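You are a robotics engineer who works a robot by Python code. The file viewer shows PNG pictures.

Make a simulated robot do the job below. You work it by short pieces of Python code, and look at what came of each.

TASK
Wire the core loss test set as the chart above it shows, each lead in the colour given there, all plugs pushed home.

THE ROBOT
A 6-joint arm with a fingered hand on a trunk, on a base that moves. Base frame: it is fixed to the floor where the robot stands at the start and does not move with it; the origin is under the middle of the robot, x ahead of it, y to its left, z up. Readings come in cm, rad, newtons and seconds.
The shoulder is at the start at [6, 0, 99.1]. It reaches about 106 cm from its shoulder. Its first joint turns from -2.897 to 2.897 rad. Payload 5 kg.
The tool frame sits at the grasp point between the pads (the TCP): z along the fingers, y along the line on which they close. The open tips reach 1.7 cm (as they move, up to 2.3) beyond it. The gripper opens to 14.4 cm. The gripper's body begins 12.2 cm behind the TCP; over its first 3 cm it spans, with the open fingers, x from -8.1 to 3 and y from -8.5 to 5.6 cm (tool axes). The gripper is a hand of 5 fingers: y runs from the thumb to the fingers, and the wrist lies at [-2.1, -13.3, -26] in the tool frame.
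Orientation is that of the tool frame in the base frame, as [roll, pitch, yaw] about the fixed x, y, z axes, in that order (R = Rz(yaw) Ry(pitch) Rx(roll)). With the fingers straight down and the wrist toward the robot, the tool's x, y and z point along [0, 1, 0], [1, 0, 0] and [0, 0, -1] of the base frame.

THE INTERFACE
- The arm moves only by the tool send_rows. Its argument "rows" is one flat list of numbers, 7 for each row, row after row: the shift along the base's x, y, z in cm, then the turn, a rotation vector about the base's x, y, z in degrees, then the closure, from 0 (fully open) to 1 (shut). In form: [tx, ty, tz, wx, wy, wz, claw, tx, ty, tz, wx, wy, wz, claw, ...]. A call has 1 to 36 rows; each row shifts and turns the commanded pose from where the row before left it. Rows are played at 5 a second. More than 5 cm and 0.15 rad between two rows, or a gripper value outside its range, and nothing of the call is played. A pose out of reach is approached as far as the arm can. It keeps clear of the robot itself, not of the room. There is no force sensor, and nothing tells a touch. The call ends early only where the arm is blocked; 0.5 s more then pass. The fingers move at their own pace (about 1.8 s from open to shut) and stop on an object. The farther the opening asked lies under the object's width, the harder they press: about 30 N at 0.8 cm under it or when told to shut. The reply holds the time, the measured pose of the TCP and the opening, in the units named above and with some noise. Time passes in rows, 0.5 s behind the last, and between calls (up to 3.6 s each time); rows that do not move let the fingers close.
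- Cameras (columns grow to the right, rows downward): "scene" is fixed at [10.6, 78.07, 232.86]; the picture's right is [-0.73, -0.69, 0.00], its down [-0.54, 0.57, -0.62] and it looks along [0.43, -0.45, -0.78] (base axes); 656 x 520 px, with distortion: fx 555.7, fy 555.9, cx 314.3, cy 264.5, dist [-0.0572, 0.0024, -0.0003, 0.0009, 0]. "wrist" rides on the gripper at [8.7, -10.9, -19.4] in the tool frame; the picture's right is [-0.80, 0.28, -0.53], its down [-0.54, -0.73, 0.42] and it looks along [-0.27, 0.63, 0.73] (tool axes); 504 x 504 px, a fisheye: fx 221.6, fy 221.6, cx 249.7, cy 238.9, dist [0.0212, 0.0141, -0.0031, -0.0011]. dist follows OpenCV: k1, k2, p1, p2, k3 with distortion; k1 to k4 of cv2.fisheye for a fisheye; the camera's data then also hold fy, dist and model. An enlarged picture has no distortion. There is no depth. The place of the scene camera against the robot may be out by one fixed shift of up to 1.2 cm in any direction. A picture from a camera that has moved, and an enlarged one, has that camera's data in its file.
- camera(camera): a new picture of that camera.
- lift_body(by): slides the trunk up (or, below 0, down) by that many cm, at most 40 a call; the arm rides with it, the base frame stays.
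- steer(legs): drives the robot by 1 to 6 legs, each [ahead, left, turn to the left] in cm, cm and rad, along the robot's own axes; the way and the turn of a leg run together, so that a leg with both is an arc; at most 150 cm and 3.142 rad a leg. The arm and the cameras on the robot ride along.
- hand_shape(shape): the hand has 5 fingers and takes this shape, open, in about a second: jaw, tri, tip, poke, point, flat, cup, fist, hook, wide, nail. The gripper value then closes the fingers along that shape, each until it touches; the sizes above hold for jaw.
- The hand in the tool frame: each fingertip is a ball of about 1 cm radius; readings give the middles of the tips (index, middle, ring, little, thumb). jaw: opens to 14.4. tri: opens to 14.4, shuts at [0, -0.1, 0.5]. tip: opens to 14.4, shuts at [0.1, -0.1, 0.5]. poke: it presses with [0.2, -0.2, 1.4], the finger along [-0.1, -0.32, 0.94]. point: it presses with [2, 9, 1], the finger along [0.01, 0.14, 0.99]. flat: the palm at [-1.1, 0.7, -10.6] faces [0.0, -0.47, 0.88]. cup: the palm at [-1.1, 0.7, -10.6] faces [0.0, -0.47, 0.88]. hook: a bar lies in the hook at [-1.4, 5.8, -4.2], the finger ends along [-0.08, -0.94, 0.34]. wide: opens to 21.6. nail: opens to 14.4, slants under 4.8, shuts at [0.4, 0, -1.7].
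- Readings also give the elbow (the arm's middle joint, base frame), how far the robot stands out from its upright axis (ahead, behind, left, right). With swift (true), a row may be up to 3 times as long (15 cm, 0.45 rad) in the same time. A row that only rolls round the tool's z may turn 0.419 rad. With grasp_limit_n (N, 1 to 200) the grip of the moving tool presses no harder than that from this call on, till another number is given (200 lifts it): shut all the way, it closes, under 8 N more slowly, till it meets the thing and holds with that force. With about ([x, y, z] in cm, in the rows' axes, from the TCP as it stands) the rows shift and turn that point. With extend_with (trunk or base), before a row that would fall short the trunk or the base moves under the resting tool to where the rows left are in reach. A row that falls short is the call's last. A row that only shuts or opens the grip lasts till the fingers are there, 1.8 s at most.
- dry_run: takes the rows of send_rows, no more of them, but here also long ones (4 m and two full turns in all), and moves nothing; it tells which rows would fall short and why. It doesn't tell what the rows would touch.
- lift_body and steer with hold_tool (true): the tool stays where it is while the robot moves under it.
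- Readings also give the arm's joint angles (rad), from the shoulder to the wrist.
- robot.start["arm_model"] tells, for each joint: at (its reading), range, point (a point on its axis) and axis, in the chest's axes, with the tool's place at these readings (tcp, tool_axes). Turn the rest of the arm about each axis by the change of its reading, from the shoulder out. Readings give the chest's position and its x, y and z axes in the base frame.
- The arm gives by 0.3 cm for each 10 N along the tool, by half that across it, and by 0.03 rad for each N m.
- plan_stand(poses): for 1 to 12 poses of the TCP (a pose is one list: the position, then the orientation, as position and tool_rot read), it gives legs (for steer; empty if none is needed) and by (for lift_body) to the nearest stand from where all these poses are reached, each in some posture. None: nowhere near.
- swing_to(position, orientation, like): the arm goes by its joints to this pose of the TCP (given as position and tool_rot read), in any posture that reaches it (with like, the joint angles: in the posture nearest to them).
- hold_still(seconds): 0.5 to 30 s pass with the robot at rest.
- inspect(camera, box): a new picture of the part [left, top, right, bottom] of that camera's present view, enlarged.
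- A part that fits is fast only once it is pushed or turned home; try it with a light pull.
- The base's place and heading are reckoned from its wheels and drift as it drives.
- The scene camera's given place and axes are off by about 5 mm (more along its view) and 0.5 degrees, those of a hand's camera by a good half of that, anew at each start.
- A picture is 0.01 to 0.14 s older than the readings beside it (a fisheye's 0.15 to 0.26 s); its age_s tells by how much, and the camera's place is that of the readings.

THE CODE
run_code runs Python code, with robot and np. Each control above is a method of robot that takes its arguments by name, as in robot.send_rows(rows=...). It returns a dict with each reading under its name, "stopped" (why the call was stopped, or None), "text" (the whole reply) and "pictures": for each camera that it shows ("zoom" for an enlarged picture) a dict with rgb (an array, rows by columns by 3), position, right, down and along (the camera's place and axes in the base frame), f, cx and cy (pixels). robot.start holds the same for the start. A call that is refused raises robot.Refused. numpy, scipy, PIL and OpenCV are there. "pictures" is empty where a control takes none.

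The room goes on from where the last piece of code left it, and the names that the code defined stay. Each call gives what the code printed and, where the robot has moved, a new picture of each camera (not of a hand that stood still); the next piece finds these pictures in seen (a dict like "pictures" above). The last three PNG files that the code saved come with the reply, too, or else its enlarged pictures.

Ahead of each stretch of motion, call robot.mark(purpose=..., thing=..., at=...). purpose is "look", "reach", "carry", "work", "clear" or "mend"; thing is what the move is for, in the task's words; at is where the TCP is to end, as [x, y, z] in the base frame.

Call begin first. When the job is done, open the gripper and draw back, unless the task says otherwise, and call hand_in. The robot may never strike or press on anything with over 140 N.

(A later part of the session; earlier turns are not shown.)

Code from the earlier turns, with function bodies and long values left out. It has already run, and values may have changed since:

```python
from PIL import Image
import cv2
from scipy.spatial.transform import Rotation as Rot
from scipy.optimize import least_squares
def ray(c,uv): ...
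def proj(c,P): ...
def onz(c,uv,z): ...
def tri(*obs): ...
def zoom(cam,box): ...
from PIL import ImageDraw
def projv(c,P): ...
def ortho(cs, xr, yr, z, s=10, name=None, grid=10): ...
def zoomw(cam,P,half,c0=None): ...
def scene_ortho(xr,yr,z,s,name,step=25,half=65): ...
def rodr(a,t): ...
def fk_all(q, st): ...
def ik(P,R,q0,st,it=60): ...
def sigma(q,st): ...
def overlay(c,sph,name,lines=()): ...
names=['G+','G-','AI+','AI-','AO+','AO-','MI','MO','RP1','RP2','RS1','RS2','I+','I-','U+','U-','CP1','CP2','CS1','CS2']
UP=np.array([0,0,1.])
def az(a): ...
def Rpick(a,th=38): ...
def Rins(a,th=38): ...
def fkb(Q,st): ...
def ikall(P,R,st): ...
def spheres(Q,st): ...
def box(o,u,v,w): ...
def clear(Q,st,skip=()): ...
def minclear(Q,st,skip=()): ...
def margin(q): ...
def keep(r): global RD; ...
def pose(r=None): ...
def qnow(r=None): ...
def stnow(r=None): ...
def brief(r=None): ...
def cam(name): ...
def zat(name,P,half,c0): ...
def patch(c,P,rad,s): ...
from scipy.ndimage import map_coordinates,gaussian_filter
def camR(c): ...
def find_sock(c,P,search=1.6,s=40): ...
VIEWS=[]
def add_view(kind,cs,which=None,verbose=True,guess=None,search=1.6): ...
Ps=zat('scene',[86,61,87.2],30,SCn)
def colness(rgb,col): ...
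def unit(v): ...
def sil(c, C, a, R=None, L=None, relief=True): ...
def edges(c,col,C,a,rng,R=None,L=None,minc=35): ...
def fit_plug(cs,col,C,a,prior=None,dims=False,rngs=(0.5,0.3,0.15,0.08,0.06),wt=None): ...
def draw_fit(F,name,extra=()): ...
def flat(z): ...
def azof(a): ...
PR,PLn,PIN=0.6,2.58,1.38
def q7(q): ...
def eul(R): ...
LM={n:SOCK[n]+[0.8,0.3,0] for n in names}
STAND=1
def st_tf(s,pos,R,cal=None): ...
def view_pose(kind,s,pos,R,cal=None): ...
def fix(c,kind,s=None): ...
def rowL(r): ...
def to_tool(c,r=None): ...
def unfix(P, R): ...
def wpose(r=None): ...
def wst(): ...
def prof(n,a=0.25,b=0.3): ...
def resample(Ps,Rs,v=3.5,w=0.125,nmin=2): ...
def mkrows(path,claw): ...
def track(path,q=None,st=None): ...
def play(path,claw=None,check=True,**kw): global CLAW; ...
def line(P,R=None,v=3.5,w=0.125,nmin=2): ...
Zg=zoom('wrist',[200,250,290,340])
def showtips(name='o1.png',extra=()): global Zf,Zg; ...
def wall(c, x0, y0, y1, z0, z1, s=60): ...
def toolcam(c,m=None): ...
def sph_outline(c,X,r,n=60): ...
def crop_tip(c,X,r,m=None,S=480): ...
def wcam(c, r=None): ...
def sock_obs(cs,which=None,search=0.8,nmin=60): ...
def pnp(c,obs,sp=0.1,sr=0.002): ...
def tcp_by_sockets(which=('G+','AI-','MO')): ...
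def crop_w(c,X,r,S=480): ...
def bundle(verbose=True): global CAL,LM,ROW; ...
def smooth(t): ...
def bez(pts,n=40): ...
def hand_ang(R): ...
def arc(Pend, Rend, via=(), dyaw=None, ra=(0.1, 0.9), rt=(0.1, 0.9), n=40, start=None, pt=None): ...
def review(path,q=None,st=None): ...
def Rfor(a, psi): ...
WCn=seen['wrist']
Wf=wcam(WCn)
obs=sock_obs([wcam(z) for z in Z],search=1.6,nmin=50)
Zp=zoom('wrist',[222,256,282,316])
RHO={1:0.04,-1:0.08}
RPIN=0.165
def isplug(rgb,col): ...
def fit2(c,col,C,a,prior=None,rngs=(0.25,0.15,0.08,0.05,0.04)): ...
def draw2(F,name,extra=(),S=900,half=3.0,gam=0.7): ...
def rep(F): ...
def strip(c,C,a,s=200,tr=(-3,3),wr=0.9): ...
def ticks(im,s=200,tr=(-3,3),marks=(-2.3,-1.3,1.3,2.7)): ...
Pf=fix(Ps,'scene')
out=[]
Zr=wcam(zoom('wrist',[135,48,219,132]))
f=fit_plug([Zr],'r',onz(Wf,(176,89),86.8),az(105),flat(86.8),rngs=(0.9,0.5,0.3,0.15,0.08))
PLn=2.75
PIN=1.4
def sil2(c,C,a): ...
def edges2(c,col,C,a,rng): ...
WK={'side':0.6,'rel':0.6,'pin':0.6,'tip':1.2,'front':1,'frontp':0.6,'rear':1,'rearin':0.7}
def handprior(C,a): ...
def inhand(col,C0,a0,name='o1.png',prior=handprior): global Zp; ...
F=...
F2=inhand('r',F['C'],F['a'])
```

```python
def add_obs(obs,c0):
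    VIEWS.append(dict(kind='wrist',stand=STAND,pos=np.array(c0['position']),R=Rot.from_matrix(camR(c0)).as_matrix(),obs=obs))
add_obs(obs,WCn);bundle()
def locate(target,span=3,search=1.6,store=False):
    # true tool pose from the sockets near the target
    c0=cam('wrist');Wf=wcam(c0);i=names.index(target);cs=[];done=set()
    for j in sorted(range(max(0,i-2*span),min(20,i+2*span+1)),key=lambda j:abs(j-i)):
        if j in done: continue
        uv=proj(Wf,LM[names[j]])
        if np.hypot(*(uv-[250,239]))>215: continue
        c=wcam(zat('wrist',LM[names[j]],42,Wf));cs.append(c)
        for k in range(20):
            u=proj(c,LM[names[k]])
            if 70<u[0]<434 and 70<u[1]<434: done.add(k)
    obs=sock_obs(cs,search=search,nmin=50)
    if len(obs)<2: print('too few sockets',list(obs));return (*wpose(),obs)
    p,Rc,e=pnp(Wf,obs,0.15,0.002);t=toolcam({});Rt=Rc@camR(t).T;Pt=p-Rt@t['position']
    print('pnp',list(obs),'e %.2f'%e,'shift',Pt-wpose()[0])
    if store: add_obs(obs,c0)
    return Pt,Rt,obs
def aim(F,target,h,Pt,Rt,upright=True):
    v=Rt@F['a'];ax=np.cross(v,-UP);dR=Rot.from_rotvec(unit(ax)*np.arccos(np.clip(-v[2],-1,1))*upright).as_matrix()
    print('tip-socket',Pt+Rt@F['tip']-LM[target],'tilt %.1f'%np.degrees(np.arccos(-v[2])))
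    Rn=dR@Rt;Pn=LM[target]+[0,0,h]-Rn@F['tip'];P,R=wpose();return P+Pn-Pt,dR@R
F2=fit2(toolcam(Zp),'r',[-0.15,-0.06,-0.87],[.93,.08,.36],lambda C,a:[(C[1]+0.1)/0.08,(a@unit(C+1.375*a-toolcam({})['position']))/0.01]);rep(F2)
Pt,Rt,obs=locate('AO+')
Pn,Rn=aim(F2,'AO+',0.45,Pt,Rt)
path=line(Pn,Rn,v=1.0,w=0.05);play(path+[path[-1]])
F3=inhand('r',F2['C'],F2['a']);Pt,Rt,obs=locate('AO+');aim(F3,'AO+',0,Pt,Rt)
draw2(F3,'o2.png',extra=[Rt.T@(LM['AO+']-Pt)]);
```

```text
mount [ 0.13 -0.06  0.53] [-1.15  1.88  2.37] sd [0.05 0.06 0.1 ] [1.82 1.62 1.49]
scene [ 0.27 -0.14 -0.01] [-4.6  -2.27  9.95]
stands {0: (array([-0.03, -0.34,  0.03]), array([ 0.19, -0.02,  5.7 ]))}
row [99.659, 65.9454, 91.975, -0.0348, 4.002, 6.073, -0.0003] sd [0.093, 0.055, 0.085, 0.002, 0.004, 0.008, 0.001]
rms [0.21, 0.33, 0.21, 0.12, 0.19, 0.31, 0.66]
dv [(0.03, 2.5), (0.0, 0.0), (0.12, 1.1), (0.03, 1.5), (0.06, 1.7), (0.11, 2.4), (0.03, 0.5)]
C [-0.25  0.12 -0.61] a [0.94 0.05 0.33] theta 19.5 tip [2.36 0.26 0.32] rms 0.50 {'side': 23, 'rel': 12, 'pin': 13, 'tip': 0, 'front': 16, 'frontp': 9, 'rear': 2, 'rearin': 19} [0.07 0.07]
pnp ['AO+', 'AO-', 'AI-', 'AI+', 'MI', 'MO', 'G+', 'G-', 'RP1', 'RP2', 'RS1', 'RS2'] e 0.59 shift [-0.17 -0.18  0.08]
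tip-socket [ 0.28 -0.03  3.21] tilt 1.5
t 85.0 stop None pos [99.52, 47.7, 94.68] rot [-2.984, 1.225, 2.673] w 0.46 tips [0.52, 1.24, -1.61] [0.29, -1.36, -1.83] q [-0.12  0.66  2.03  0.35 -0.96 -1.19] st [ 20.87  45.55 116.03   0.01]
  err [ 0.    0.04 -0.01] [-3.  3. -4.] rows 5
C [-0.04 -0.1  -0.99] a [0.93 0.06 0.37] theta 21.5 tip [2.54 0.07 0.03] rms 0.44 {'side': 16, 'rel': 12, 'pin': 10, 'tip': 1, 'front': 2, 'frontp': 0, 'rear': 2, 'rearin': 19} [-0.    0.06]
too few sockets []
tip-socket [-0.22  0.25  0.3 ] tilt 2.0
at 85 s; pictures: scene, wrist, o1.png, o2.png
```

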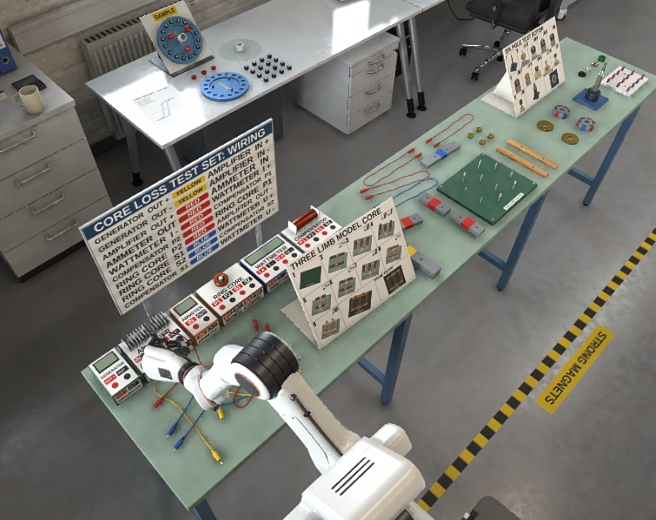

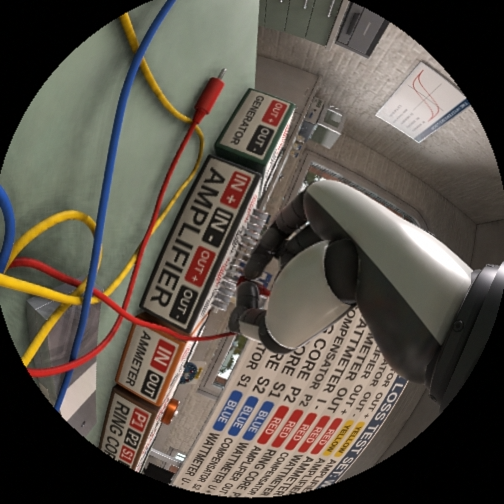

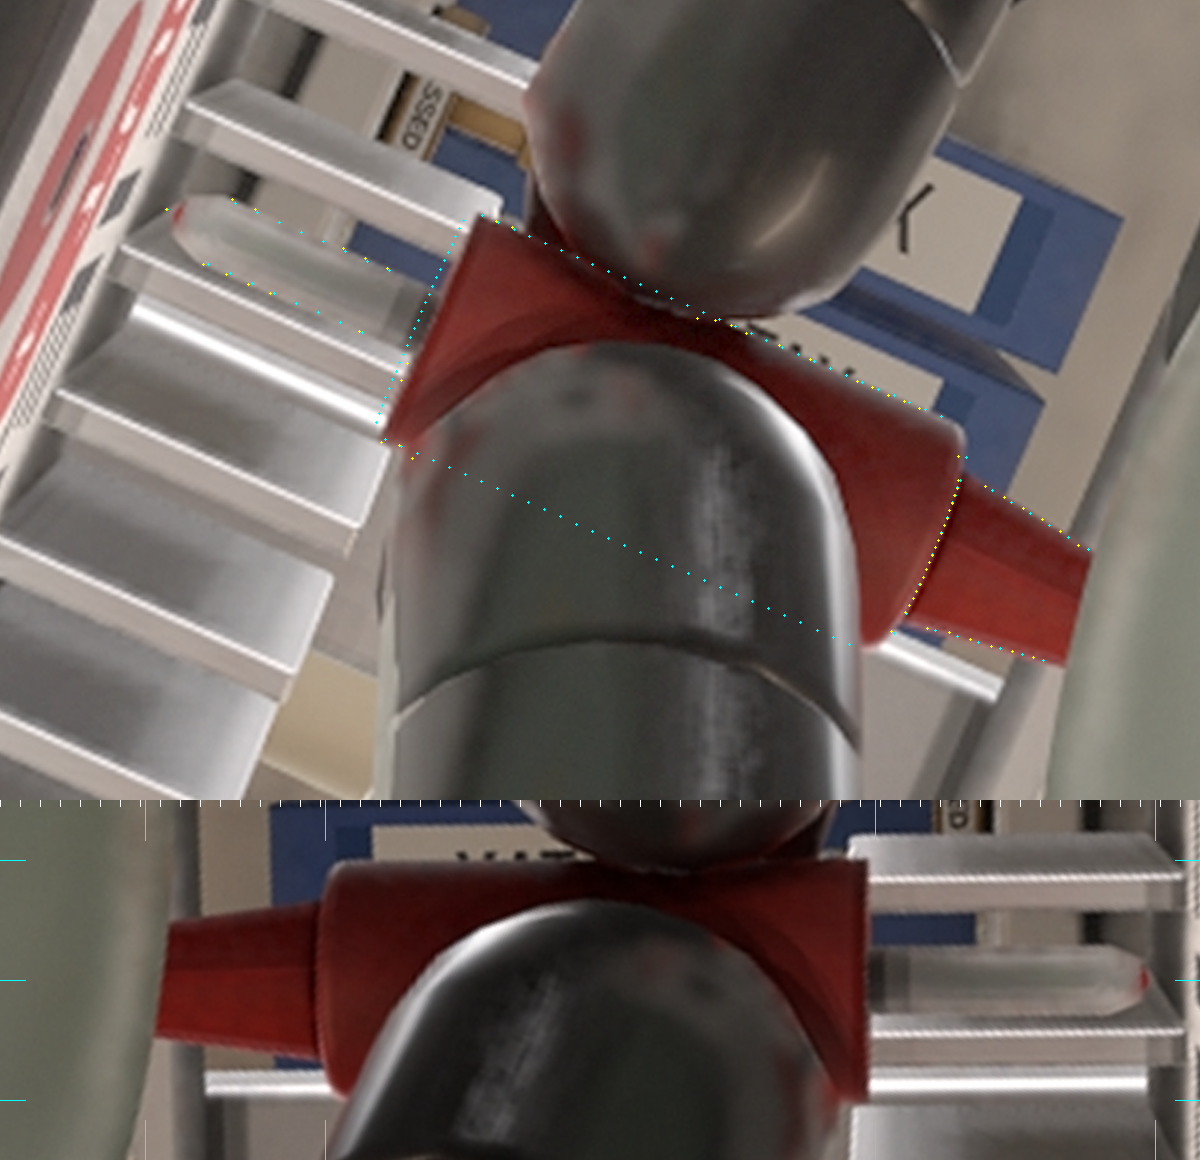

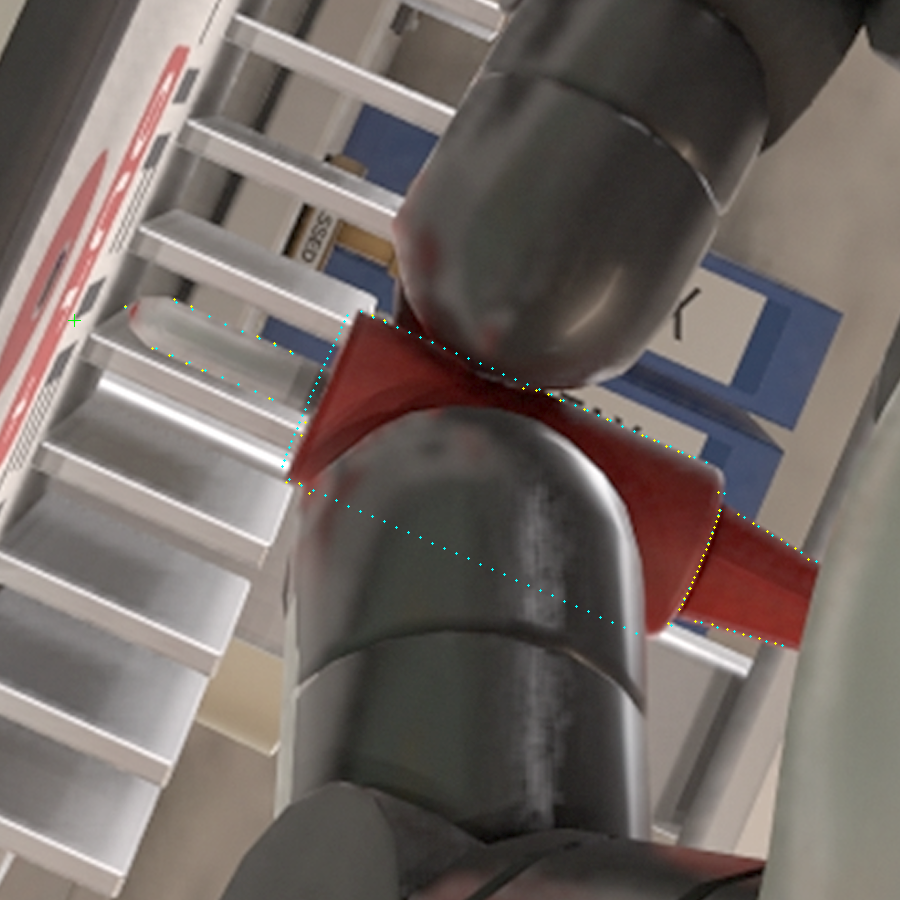

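```python
def find_sock(c,P,search=0.8,s=30):
    P=np.array(P,float);h,w=c['rgb'].shape[:2]
    if (P-c['position'])@c['along']<3: return None
    u,v=proj(c,P)
    if not(10<u<w-10 and 10<v<h-10): return None
    d=P-c['position'];el=-d[2]/np.linalg.norm(d)
    if el<0.04: return None
    e1=unit(d*[1,1,0]);e2=np.cross(UP,e1);sa=min(4.0,max(search,0.45*search/0.8/el));sb=search
    A,B=np.meshgrid(np.arange(-int((sa+1.5)*s),int((sa+1.5)*s)+1)/s,np.arange(-int((sb+1.5)*s),int((sb+1.5)*s)+1)/s,indexing='ij')
    uv=projv(c,P+A[...,None]*e1+B[...,None]*e2).astype(np.float32)
    g=cv2.remap(np.ascontiguousarray(c['rgb']),uv[...,0],uv[...,1],cv2.INTER_CUBIC,borderMode=cv2.BORDER_REPLICATE)[...,1].astype(np.float32)
    n=int(1.3*s);yy,xx=np.mgrid[-n:n+1,-n:n+1];rr=np.hypot(xx,yy)/s
    T=np.where(rr<0.95,-1.,np.where(rr<1.3,1.,0)).astype(np.float32);T[rr<1.3]-=T[rr<1.3].mean()
    m=cv2.matchTemplate(g,T,cv2.TM_CCOEFF_NORMED);_,sc,_,loc=cv2.minMaxLoc(m);cx,cy=loc[0]+n,loc[1]+n
    X=P+A[cy,cx]*e1+B[cy,cx]*e2;pxs=c['f']/((P-c['position'])@c['along'])
    an=np.linspace(0,2*np.pi,72,endpoint=False);cs_=np.c_[np.cos(an),np.sin(an)];r_=np.arange(0.62,1.30,0.01)
    if '_g' not in c: c['_g']=c['rgb'][...,1].astype(np.float32)
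    rad=0.95
    for it in range(3):
        D_=cs_[:,:1]*e1+cs_[:,1:]*e2;uv=projv(c,X+D_[:,None]*r_[None,:,None]);ins=((uv>1)&(uv<[w-2,h-2])).all((1,2))
        prof=map_coordinates(c['_g'],[uv[...,1],uv[...,0]],order=1,mode='nearest')
        lo=prof[:,:10].mean(1);hi=prof[:,-10:].mean(1);ok=(hi-lo>25)&ins
        if ok.sum()<30: return None
        ok&=(hi>np.median(hi[ok])-0.35*np.median((hi-lo)[ok]))&(lo<np.median(lo[ok])+0.35*np.median((hi-lo)[ok]))
        fr=np.clip((prof-lo[:,None])/np.maximum(hi-lo,1)[:,None],0,1);re=r_[-1]+0.005-fr.sum(1)*0.01;E=cs_*re[:,None]
        wgt=1/np.hypot(cs_[:,0]/el,cs_[:,1])
        f=least_squares(lambda p:np.r_[((np.linalg.norm(E-p[:2],axis=1)-p[2])*wgt)[ok],0.3*(p[2]-0.95)],[0,0,0.95],loss='cauchy',f_scale=0.4/pxs)
        X=X+f.x[0]*e1+f.x[1]*e2;rad=f.x[2];res=np.median(np.abs(f.fun))*pxs
    return dict(X=X,rad=rad,score=sc,n=int(ok.sum()),res=res,el=el,pxs=pxs)
def sock_obs(cs,which=None,search=0.8,nmin=50,verbose=False):
    obs={};best={}
    for c in cs:
        for n in (which or names):
            f=find_sock(c,LM[n],search)
            if f and verbose: print(n,{k:np.round(v,2) for k,v in f.items()})
            if f and f['score']>0.45 and f['n']>=nmin and f['res']<0.5 and 0.86<f['rad']<1.04 and f['pxs']*f['el']>1.5 and (n not in best or f['res']/f['pxs']<best[n]):
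                best[n]=f['res']/f['pxs'];obs[n]=unit(camR(c).T@(f['X']-c['position']))
    return obs
def fit2(c,col,C,a,prior=None,rngs=(0.3,0.2,0.12,0.085,0.085,0.06)):
    C=np.array(C,float);a=unit(a)
    for it,rng in enumerate(rngs):
        E=edges2(c,col,C,a,rng)
        if len(E)<6: return None
        t,r,uv,nn=[np.array([e[j] for e in E]) for j in range(4)];wk=np.array([WK[e[4]] for e in E]);pxs=E[0][5]
        rel=np.array([e[4]=='rel' for e in E]);pin=np.array([e[4]=='pin' for e in E]);side=np.array([e[4]=='side' for e in E])
        e1=unit(np.cross(a,[0.3,0.2,1]));e2=np.cross(a,e1);sg=(0.01 if it==len(rngs)-1 else rng/3.5)*pxs
        def res(p):
            Rm=Rot.from_rotvec(p[3]*e1+p[4]*e2).as_matrix();C2=C+p[:3];a2=Rm@a
            P=C2+np.outer(t,a2)+(r@Rm.T)*(1+rel*p[5]+pin*p[6]+side*p[7])[:,None];x=((projv(c,P)-uv)*nn).sum(1)/sg
            return np.r_[wk*np.sign(x)*np.sqrt(np.log1p(x*x)),p[5:]*[10,10,30],p[:5]*0.3,prior(C2,a2) if prior else []]
        f=least_squares(res,np.zeros(8),x_scale=[1,1,1,.3,.3,.3,.3,.3],max_nfev=40);p=f.x
        a=Rot.from_rotvec(p[3]*e1+p[4]*e2).apply(a);C=C+p[:3]
    kinds={k:sum(e[4]==k for e in E) for k in WK}
    return dict(C=C,a=a,E=E,c=c,col=col,kinds=kinds,rms=float(np.median(np.abs(f.fun[:len(E)]/wk))),tip=C+(PLn/2+PIN)*a,rad=p[5:])
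def handprior(C,a): return [(C[1]+0.02)/0.1,a[1]/0.2]
def inhand(col,C0,a0,name='o1.png',prior=None):
    global Zp
    Zp=zoom('wrist',[218,252,288,322]);c=toolcam(Zp);F=fit2(c,col,C0,a0,prior or handprior);rep(F)
    if name: Image.fromarray(np.vstack([draw2(F,None,S=1200,half=3.0)[200:1000],ticks(strip(c,F['C'],F['a']),marks=(-2.275,-1.375,1.375,2.775))])).save(name)
    return F
F3=inhand('r',[-0.2,0,-0.8],[.93,.07,.36]);Pt,Rt,obs=locate('AO+',search=0.8);aim(F3,'AO+',0,Pt,Rt)
draw2(F3,'o2.png',extra=[Rt.T@(LM['AO+']-Pt),Rt.T@((Pt+Rt@F3['tip'])*[1,1,0]+LM['AO+']*UP-Pt)]);
```

```text
C [-0.07 -0.04 -0.88] a [0.96 0.02 0.29] theta 16.8 tip [ 2.59  0.01 -0.08] rms 0.28 {'side': 19, 'rel': 12, 'pin': 5, 'tip': 1, 'front': 0, 'frontp': 0, 'rear': 2, 'rearin': 19} [0.03 0.03 0.  ]
too few sockets []
tip-socket [-0.34  0.27  0.29] tilt 3.4
at 85 s; pictures: o1.png, o2.png
```

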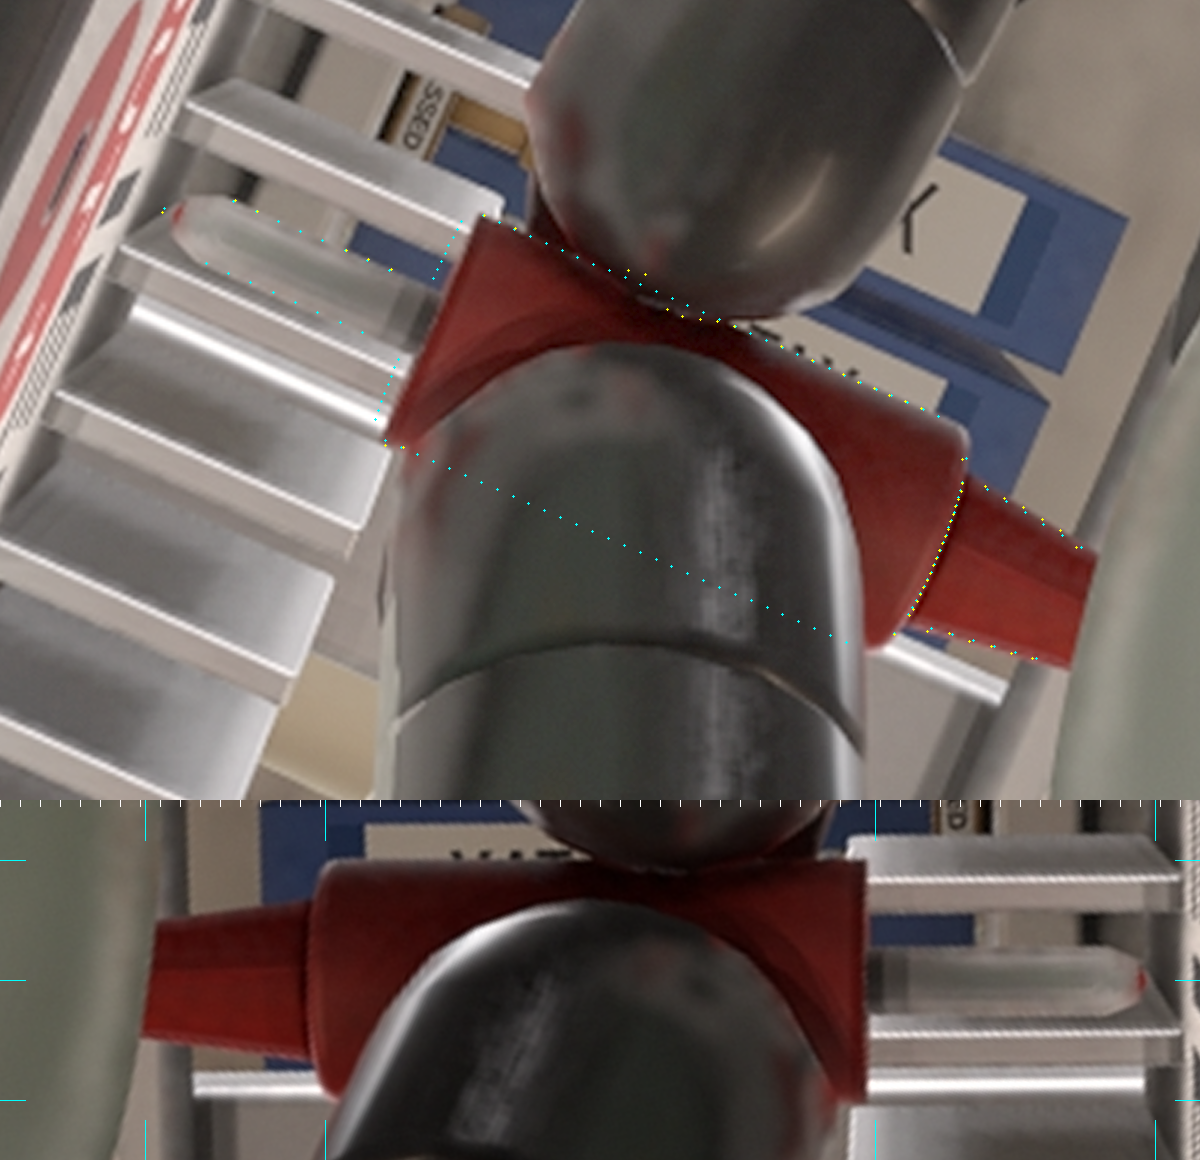

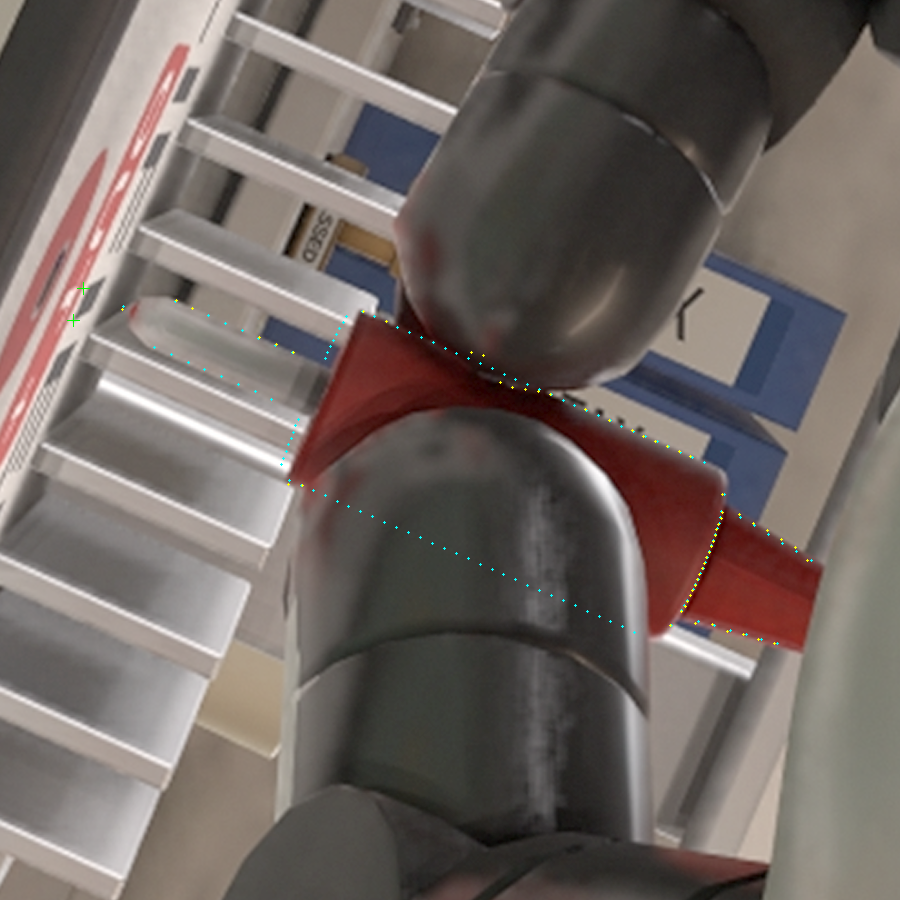

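```python
c=toolcam(Zp)
for rng in (0.3,0.12,0.085):
    E=edges2(c,'r',np.array([-0.2,0,-0.8]),unit([.93,.07,.36]),rng);print(rng,{k:sum(e[4]==k for e in E) for k in WK})
for rn in ((0.3,),(0.3,0.2),(0.3,0.2,0.12),(0.3,0.2,0.12,0.085)):
    rep(fit2(c,'r',[-0.2,0,-0.8],[.93,.07,.36],handprior,rn))
Wf=wcam(cam('wrist'));cs=[wcam(zat('wrist',LM[n],42,Wf)) for n in ('AO+','MI','AI+')]
sock_obs(cs,verbose=True)
Image.fromarray(np.hstack([x['rgb'] for x in cs])).save('o1.png')
```

```text
0.3 {'side': 27, 'rel': 12, 'pin': 0, 'tip': 0, 'front': 16, 'frontp': 9, 'rear': 2, 'rearin': 0}
0.12 {'side': 25, 'rel': 12, 'pin': 0, 'tip': 0, 'front': 16, 'frontp': 9, 'rear': 2, 'rearin': 0}
0.085 {'side': 19, 'rel': 8, 'pin': 5, 'tip': 1, 'front': 16, 'frontp': 9, 'rear': 1, 'rearin': 18}
C [-0.17  0.05 -0.68] a [0.95 0.02 0.3 ] theta 17.2 tip [2.48 0.11 0.14] rms 0.71 {'side': 27, 'rel': 12, 'pin': 0, 'tip': 0, 'front': 16, 'frontp': 9, 'rear': 2, 'rearin': 0} [ 0.02  0.   -0.04]
C [-0.18  0.05 -0.67] a [0.92 0.07 0.38] theta 22.7 tip [2.37 0.24 0.4 ] rms 0.76 {'side': 25, 'rel': 12, 'pin': 0, 'tip': 0, 'front': 16, 'frontp': 0, 'rear': 2, 'rearin': 0} [-0.    0.   -0.04]
C [-0.19  0.07 -0.65] a [0.95 0.02 0.3 ] theta 17.4 tip [2.46 0.12 0.18] rms 0.78 {'side': 23, 'rel': 12, 'pin': 0, 'tip': 0, 'front': 16, 'frontp': 9, 'rear': 2, 'rearin': 0} [ 0.04  0.   -0.04]
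C [-0.14  0.   -0.8 ] a [0.93 0.06 0.36] theta 21.4 tip [2.44 0.18 0.21] rms 0.44 {'side': 19, 'rel': 11, 'pin': 14, 'tip': 1, 'front': 16, 'frontp': 0, 'rear': 2, 'rearin': 19} [0.01 0.04 0.01]
AI- {'X': array([95.78, 51.92, 91.98]), 'rad': np.float64(0.81), 'score': np.float64(0.55), 'n': np.int64(42), 'res': np.float64(0.02), 'el': np.float64(0.07), 'pxs': np.float64(54.32)}
AO+ {'X': array([95.66, 48.52, 91.98]), 'rad': np.float64(0.81), 'score': np.float64(0.71), 'n': np.int64(72), 'res': np.float64(0.05), 'el': np.float64(0.07), 'pxs': np.float64(55.24)}
AO- {'X': array([95.55, 45.13, 91.98]), 'rad': np.float64(0.81), 'score': np.float64(0.7), 'n': np.int64(61), 'res': np.float64(0.04), 'el': np.float64(0.07), 'pxs': np.float64(56.18)}
MI {'X': array([95.39, 39.96, 91.98]), 'rad': np.float64(0.8), 'score': np.float64(0.61), 'n': np.int64(62), 'res': np.float64(0.06), 'el': np.float64(0.06), 'pxs': np.float64(39.91)}
MO {'X': array([95.27, 36.55, 91.98]), 'rad': np.float64(0.8), 'score': np.float64(0.72), 'n': np.int64(67), 'res': np.float64(0.06), 'el': np.float64(0.06), 'pxs': np.float64(40.63)}
AI+ {'X': array([95.94, 55.33, 91.98]), 'rad': np.float64(0.81), 'score': np.float64(0.7), 'n': np.int64(72), 'res': np.float64(0.04), 'el': np.float64(0.07), 'pxs': np.float64(54.66)}
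AI- {'X': array([95.83, 51.92, 91.98]), 'rad': np.float64(0.81), 'score': np.float64(0.71), 'n': np.int64(55), 'res': np.float64(0.05), 'el': np.float64(0.07), 'pxs': np.float64(55.56)}
at 85 s; pictures: o1.png
```

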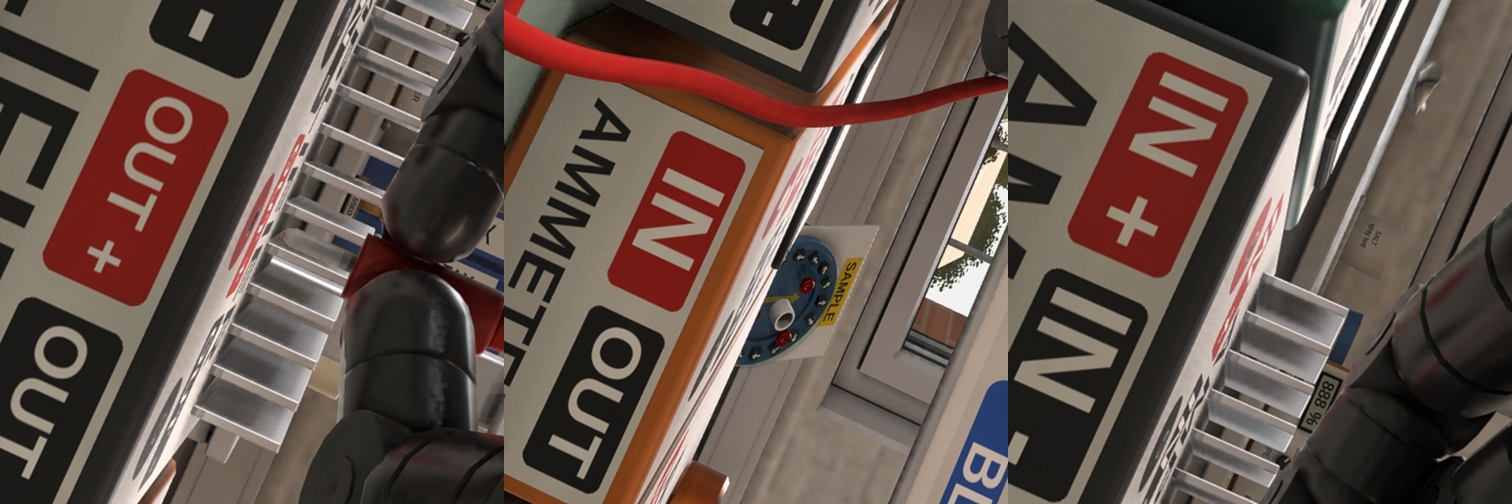

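```python
def sock_obs(cs,which=None,search=0.8,nmin=50,verbose=False):
    obs={};best={}
    for c in cs:
        for n in (which or names):
            f=find_sock(c,LM[n],search)
            if not f: continue
            k=np.linalg.norm(LM[n]-c['position'])/np.linalg.norm(f['X']-c['position'])
            if verbose: print(n,{a:np.round(v,2) for a,v in f.items()},k)
            if f['score']>0.45 and f['n']>=nmin and f['res']<0.5 and 0.89<f['rad']*k<1.01 and f['pxs']*f['el']>1.5 and (n not in best or f['res']/f['pxs']/f['n']<best[n]):
                best[n]=f['res']/f['pxs']/f['n'];obs[n]=unit(camR(c).T@(f['X']-c['position']))
    return obs
def fit2(c,col,C,a,prior=None,rngs=(0.3,0.2,0.12,0.085,0.085,0.06)):
    C=np.array(C,float);a=unit(a);o=np.array(c['position'])
    def frame(C,a):
        w=o-C;v=unit(w-(w@a)*a);return v,np.cross(a,v),w@a
    for it,rng in enumerate(rngs):
        E=edges2(c,col,C,a,rng)
        if len(E)<6: return None
        t,r,uv,nn=[np.array([e[j] for e in E]) for j in range(4)];wk=np.array([WK[e[4]] for e in E]);pxs=E[0][5];kd=np.array([e[4] for e in E])
        v,b,_=frame(C,a);rv=r@v;rb=r@b;fr=(kd=='front')|(kd=='frontp');re=kd=='rear'
        e1=unit(np.cross(a,[0.3,0.2,1]));e2=np.cross(a,e1);sg=(0.01 if it==len(rngs)-1 else rng/3.5)*pxs
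        def res(p):
            C2=C+p[:3];a2=unit(a+p[3]*e1+p[4]*e2);v,b,wa=frame(C2,a2)
            q=np.where(fr,-np.abs(rv)*np.sign(wa-PLn/2),np.where(re,np.abs(rv)*np.sign(wa+PLn/2),rv))
            P=C2+np.outer(t,a2)+np.outer(q,v)+np.outer(rb*(1+(kd=='rel')*p[5]+(kd=='pin')*p[6]+(kd=='side')*p[7]),b);x=((projv(c,P)-uv)*nn).sum(1)/sg
            return np.r_[wk*np.sign(x)*np.sqrt(np.log1p(x*x)),p[5:]*[10,10,30],p[:5]*0.3,prior(C2,a2) if prior else []]
        f=least_squares(res,np.zeros(8),x_scale=[1,1,1,.3,.3,.3,.3,.3],max_nfev=40);p=f.x
        a=unit(a+p[3]*e1+p[4]*e2);C=C+p[:3]
    kinds={k:int((kd==k).sum()) for k in WK}
    return dict(C=C,a=a,E=E,c=c,col=col,kinds=kinds,rms=float(np.median(np.abs(f.fun[:len(E)]/wk))),tip=C+(PLn/2+PIN)*a,rad=p[5:])
for a0 in ([.97,.0,.22],[.88,.1,.45]): rep(fit2(toolcam(Zp),'r',[-0.1,0,-0.9],a0,handprior))
F3=inhand('r',[-0.2,0,-0.8],[.93,.07,.36]);Pt,Rt,obs=locate('AO+',search=0.8);aim(F3,'AO+',0,Pt,Rt)
draw2(F3,'o2.png',extra=[Rt.T@(LM['AO+']-Pt),Rt.T@((Pt+Rt@F3['tip'])*[1,1,0]+LM['AO+']*UP-Pt)]);
```

```text
C [-0.19  0.06 -0.7 ] a [0.94 0.05 0.34] theta 19.9 tip [2.42 0.2  0.24] rms 0.36 {'side': 19, 'rel': 12, 'pin': 10, 'tip': 1, 'front': 16, 'frontp': 0, 'rear': 2, 'rearin': 19} [0.01 0.   0.01]
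C [-0.19  0.07 -0.7 ] a [0.94 0.05 0.34] theta 19.9 tip [2.42 0.2  0.24] rms 0.35 {'side': 20, 'rel': 12, 'pin': 10, 'tip': 1, 'front': 16, 'frontp': 0, 'rear': 2, 'rearin': 19} [0.01 0.   0.01]
C [-0.19  0.06 -0.71] a [0.94 0.05 0.34] theta 19.9 tip [2.42 0.2  0.24] rms 0.37 {'side': 19, 'rel': 12, 'pin': 8, 'tip': 1, 'front': 16, 'frontp': 0, 'rear': 2, 'rearin': 19} [0.01 0.   0.  ]
pnp ['AO+', 'AO-', 'AI-', 'AI+', 'MI', 'MO', 'G+', 'G-'] e 0.42 shift [-0.07 -0.18  0.3 ]
tip-socket [-0.01  0.05  0.63] tilt 0.4
at 85 s; pictures: o1.png, o2.png
```

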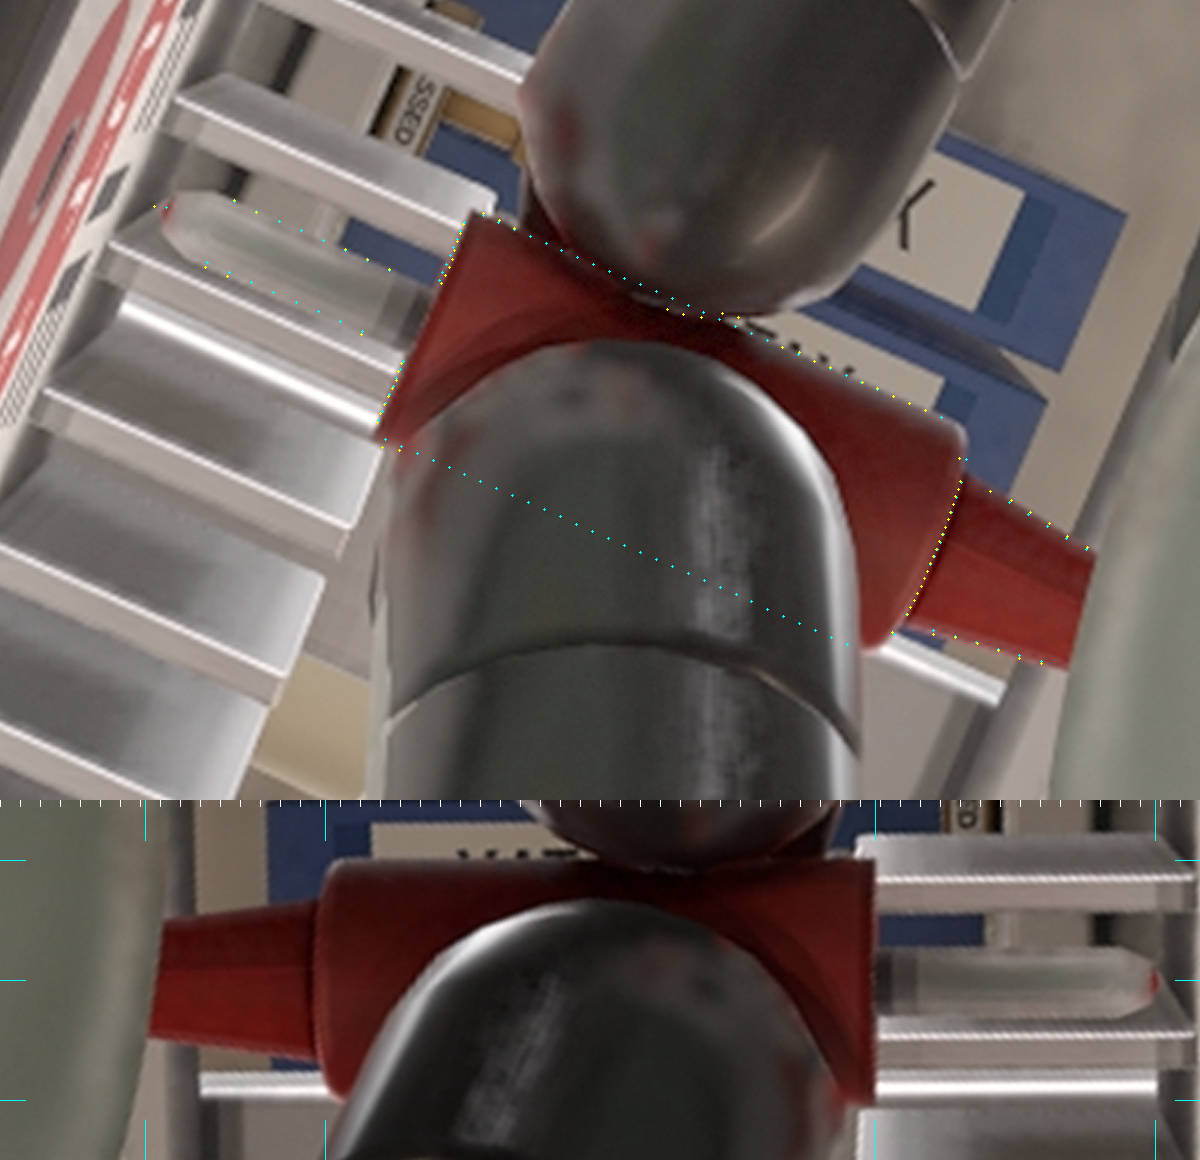

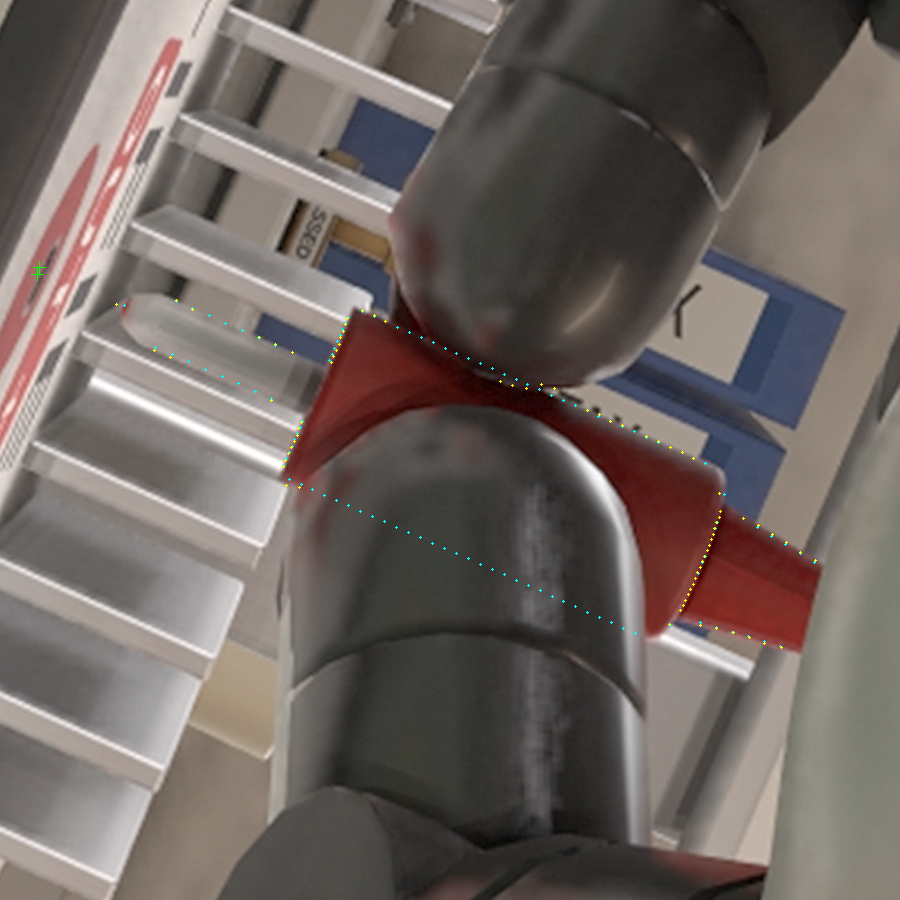

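```python
robot.mark(purpose='work',thing='red lead into AMPLIFIER OUT +',at=(wpose()[0]-[0,0,2.0]).tolist())
keep(robot.send_rows(rows=[0.01,-0.05,-0.3,0,0,0,1, 0,0,-0.3,0,0,0,1, 0,0,-0.3,0,0,0,1, 0,0,-0.25,0,0,0,1, 0,0,0,0,0,0,1]));brief()
F4=inhand('r',F3['C'],F3['a'],None);draw2(F4,'o1.png');
```

```text
t 86.3 stop None pos [99.57, 47.61, 93.84] rot [-2.988, 1.229, 2.671] w 0.38 tips [0.52, 1.24, -1.61] [0.13, -1.4, -1.8] q [-0.11  0.69  2.03  0.35 -0.98 -1.18] st [ 20.82  45.54 116.03   0.01]
Traceback (most recent call last):
  File "code57", line 4, in <module>
    F4=inhand('r',F3['C'],F3['a'],None);draw2(F4,'o1.png');
  File "code54", line 59, in inhand
    Zp=zoom('wrist',[218,252,288,322]);c=toolcam(Zp);F=fit2(c,col,C0,a0,prior or handprior);rep(F)
                                                                                            ~~~^^^
  File "code50", line 84, in rep
    def rep(F): print('C',F['C'],'a',F['a'],'theta %.1f'%np.degrees(np.arctan2(F['a'][2],F['a'][0])),'tip',F['tip'],'rms %.2f'%F['rms'],F['kinds'],F['rad'])
                          ~^^^^^
TypeError: 'NoneType' object is not subscriptable
at 87 s; pictures: scene, wrist, 254_zoom.png
```

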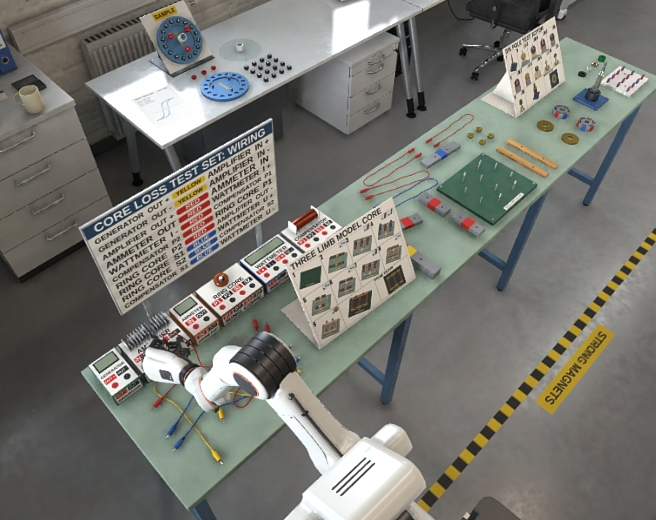

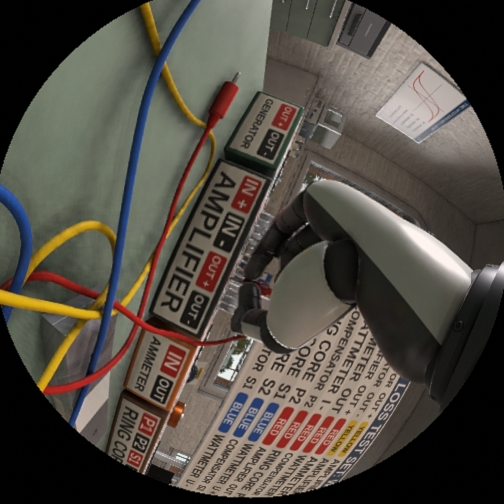

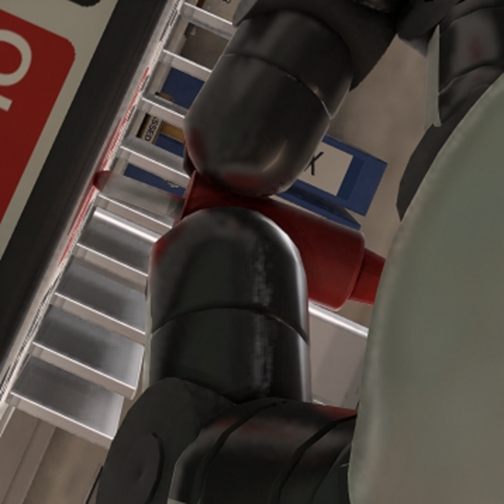

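```python
F4=inhand('r',F3['C']-0.35*F3['a'],F3['a'],'o1.png',prior=lambda C,a:[(C[1])/0.2,a[1]/0.2])
Wf=wcam(cam('wrist'));cs=[wcam(zat('wrist',LM[n],42,Wf)) for n in ('AO+','MI','AI+')]
sock_obs(cs,verbose=True)
SCn=cam('scene');Sz=zat('scene',LM['AO+']+[0,0,2],27,SCn);Image.fromarray(Sz['rgb']).save('o2.png')
z=zoom('wrist',[222,268,246,292]);Image.fromarray(z['rgb']).resize((1008,1008),Image.BICUBIC).save('o3.png')
```

```text
C [-0.7   0.19 -0.86] a [0.92 0.   0.39] theta 22.7 tip [1.86 0.2  0.21] rms 0.36 {'side': 16, 'rel': 4, 'pin': 7, 'tip': 1, 'front': 7, 'frontp': 0, 'rear': 2, 'rearin': 18} [ 0. -0.  0.]
at 87 s; pictures: o1.png, o2.png, o3.png
```

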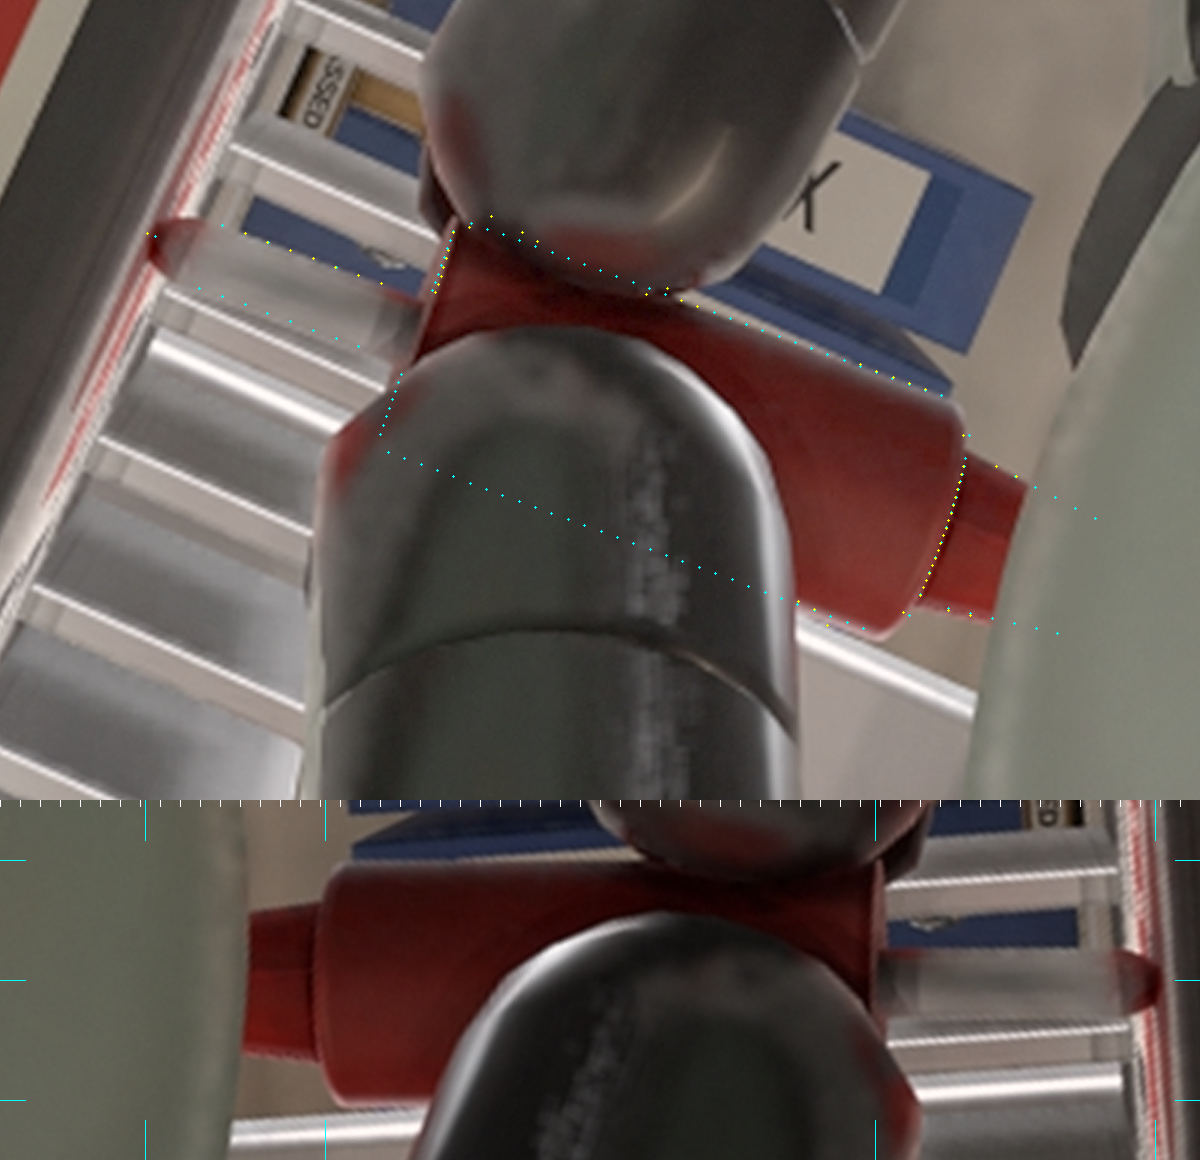

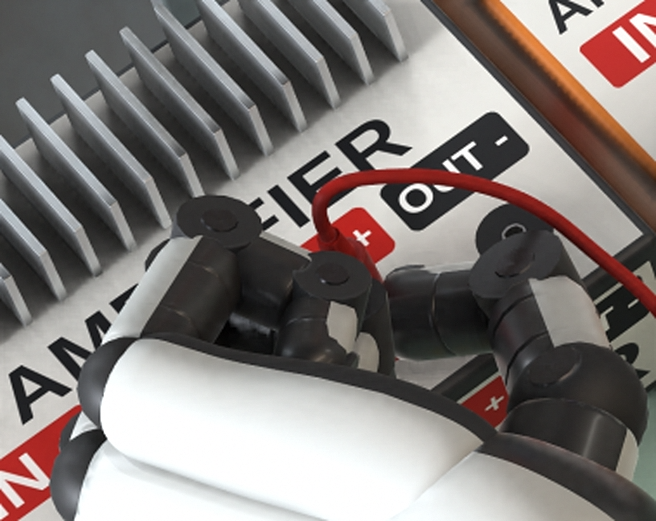

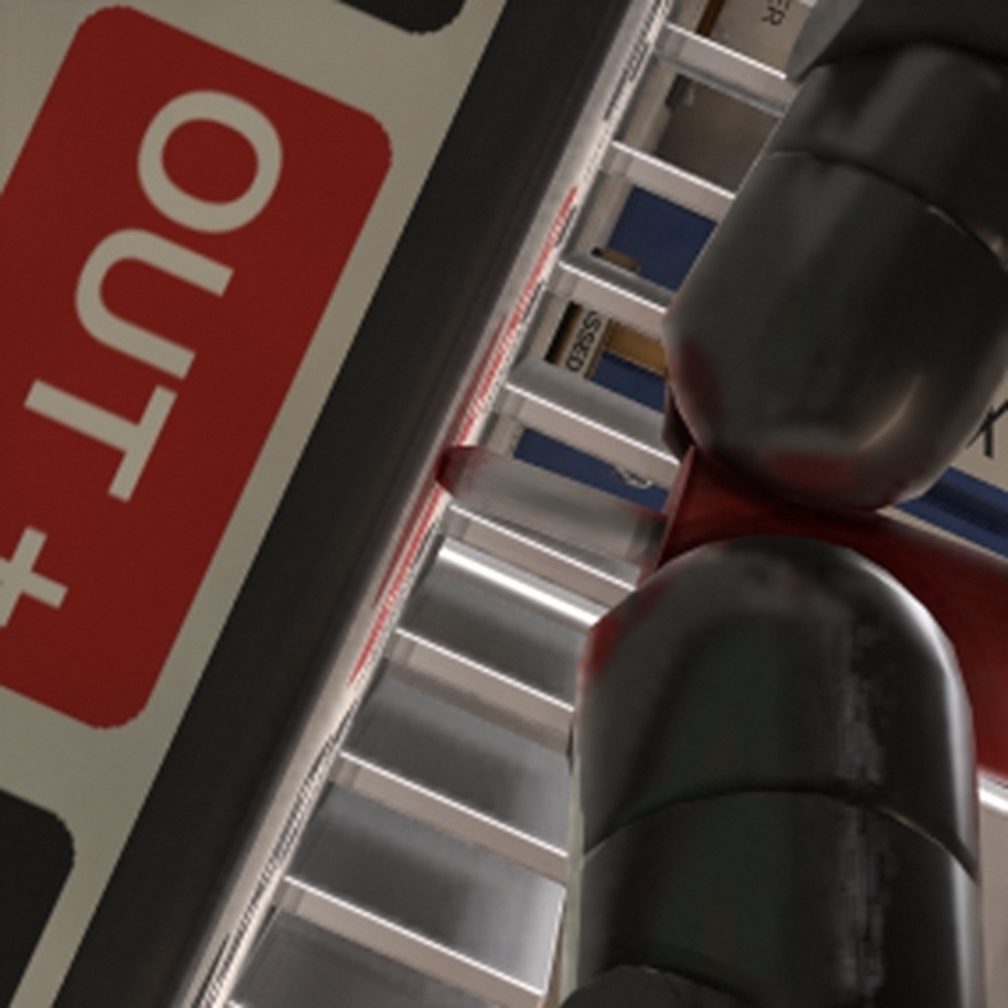

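```python
Sf=fix(Sz,'scene');P,R=wpose()
print([ (n,find_sock(Sf,LM[n],0.5)) for n in ('AO-',)])
aw=R@F4['a'];print('axis',aw)
I=Image.fromarray(Sz['rgb'][170:370,260:460]).resize((1000,1000),Image.BICUBIC);D=ImageDraw.Draw(I)
Cw=LM['AO+']-2.775*aw
for t,r in((2.775,0.05),(1.375,.6),(-1.275,.6),(-1.375,.4),(-2.275,.28)):
    e1=unit(np.cross(aw,[1,0,0]));e2=np.cross(aw,e1)
    for ph in np.linspace(0,6.28,40):
        u,v=(proj(Sf,Cw+t*aw+r*(np.cos(ph)*e1+np.sin(ph)*e2))-[260,170]+.5)*5;D.ellipse([u-1,v-1,u+1,v+1],fill='cyan')
I.save('o1.png')
print(proj(Sf,LM['AO+']+[0,0,5]),proj(Sf,LM['AO+']+[1,0,5]),proj(Sf,LM['AO+']+[0,1,5]))
```

```text
[('AO-', {'X': array([98.8 , 43.83, 91.98]), 'rad': np.float64(1.0451574428188022), 'score': 0.4104956090450287, 'n': 36, 'res': np.float64(0.4545148083559791), 'el': np.float64(0.8307736961951774), 'pxs': np.float64(40.50249994432884)})]
axis [ 0.02 -0.07 -1.  ]
[335.74 224.11] [310.57 199.06] [301.35 250.15]
at 87 s; pictures: o1.png
```

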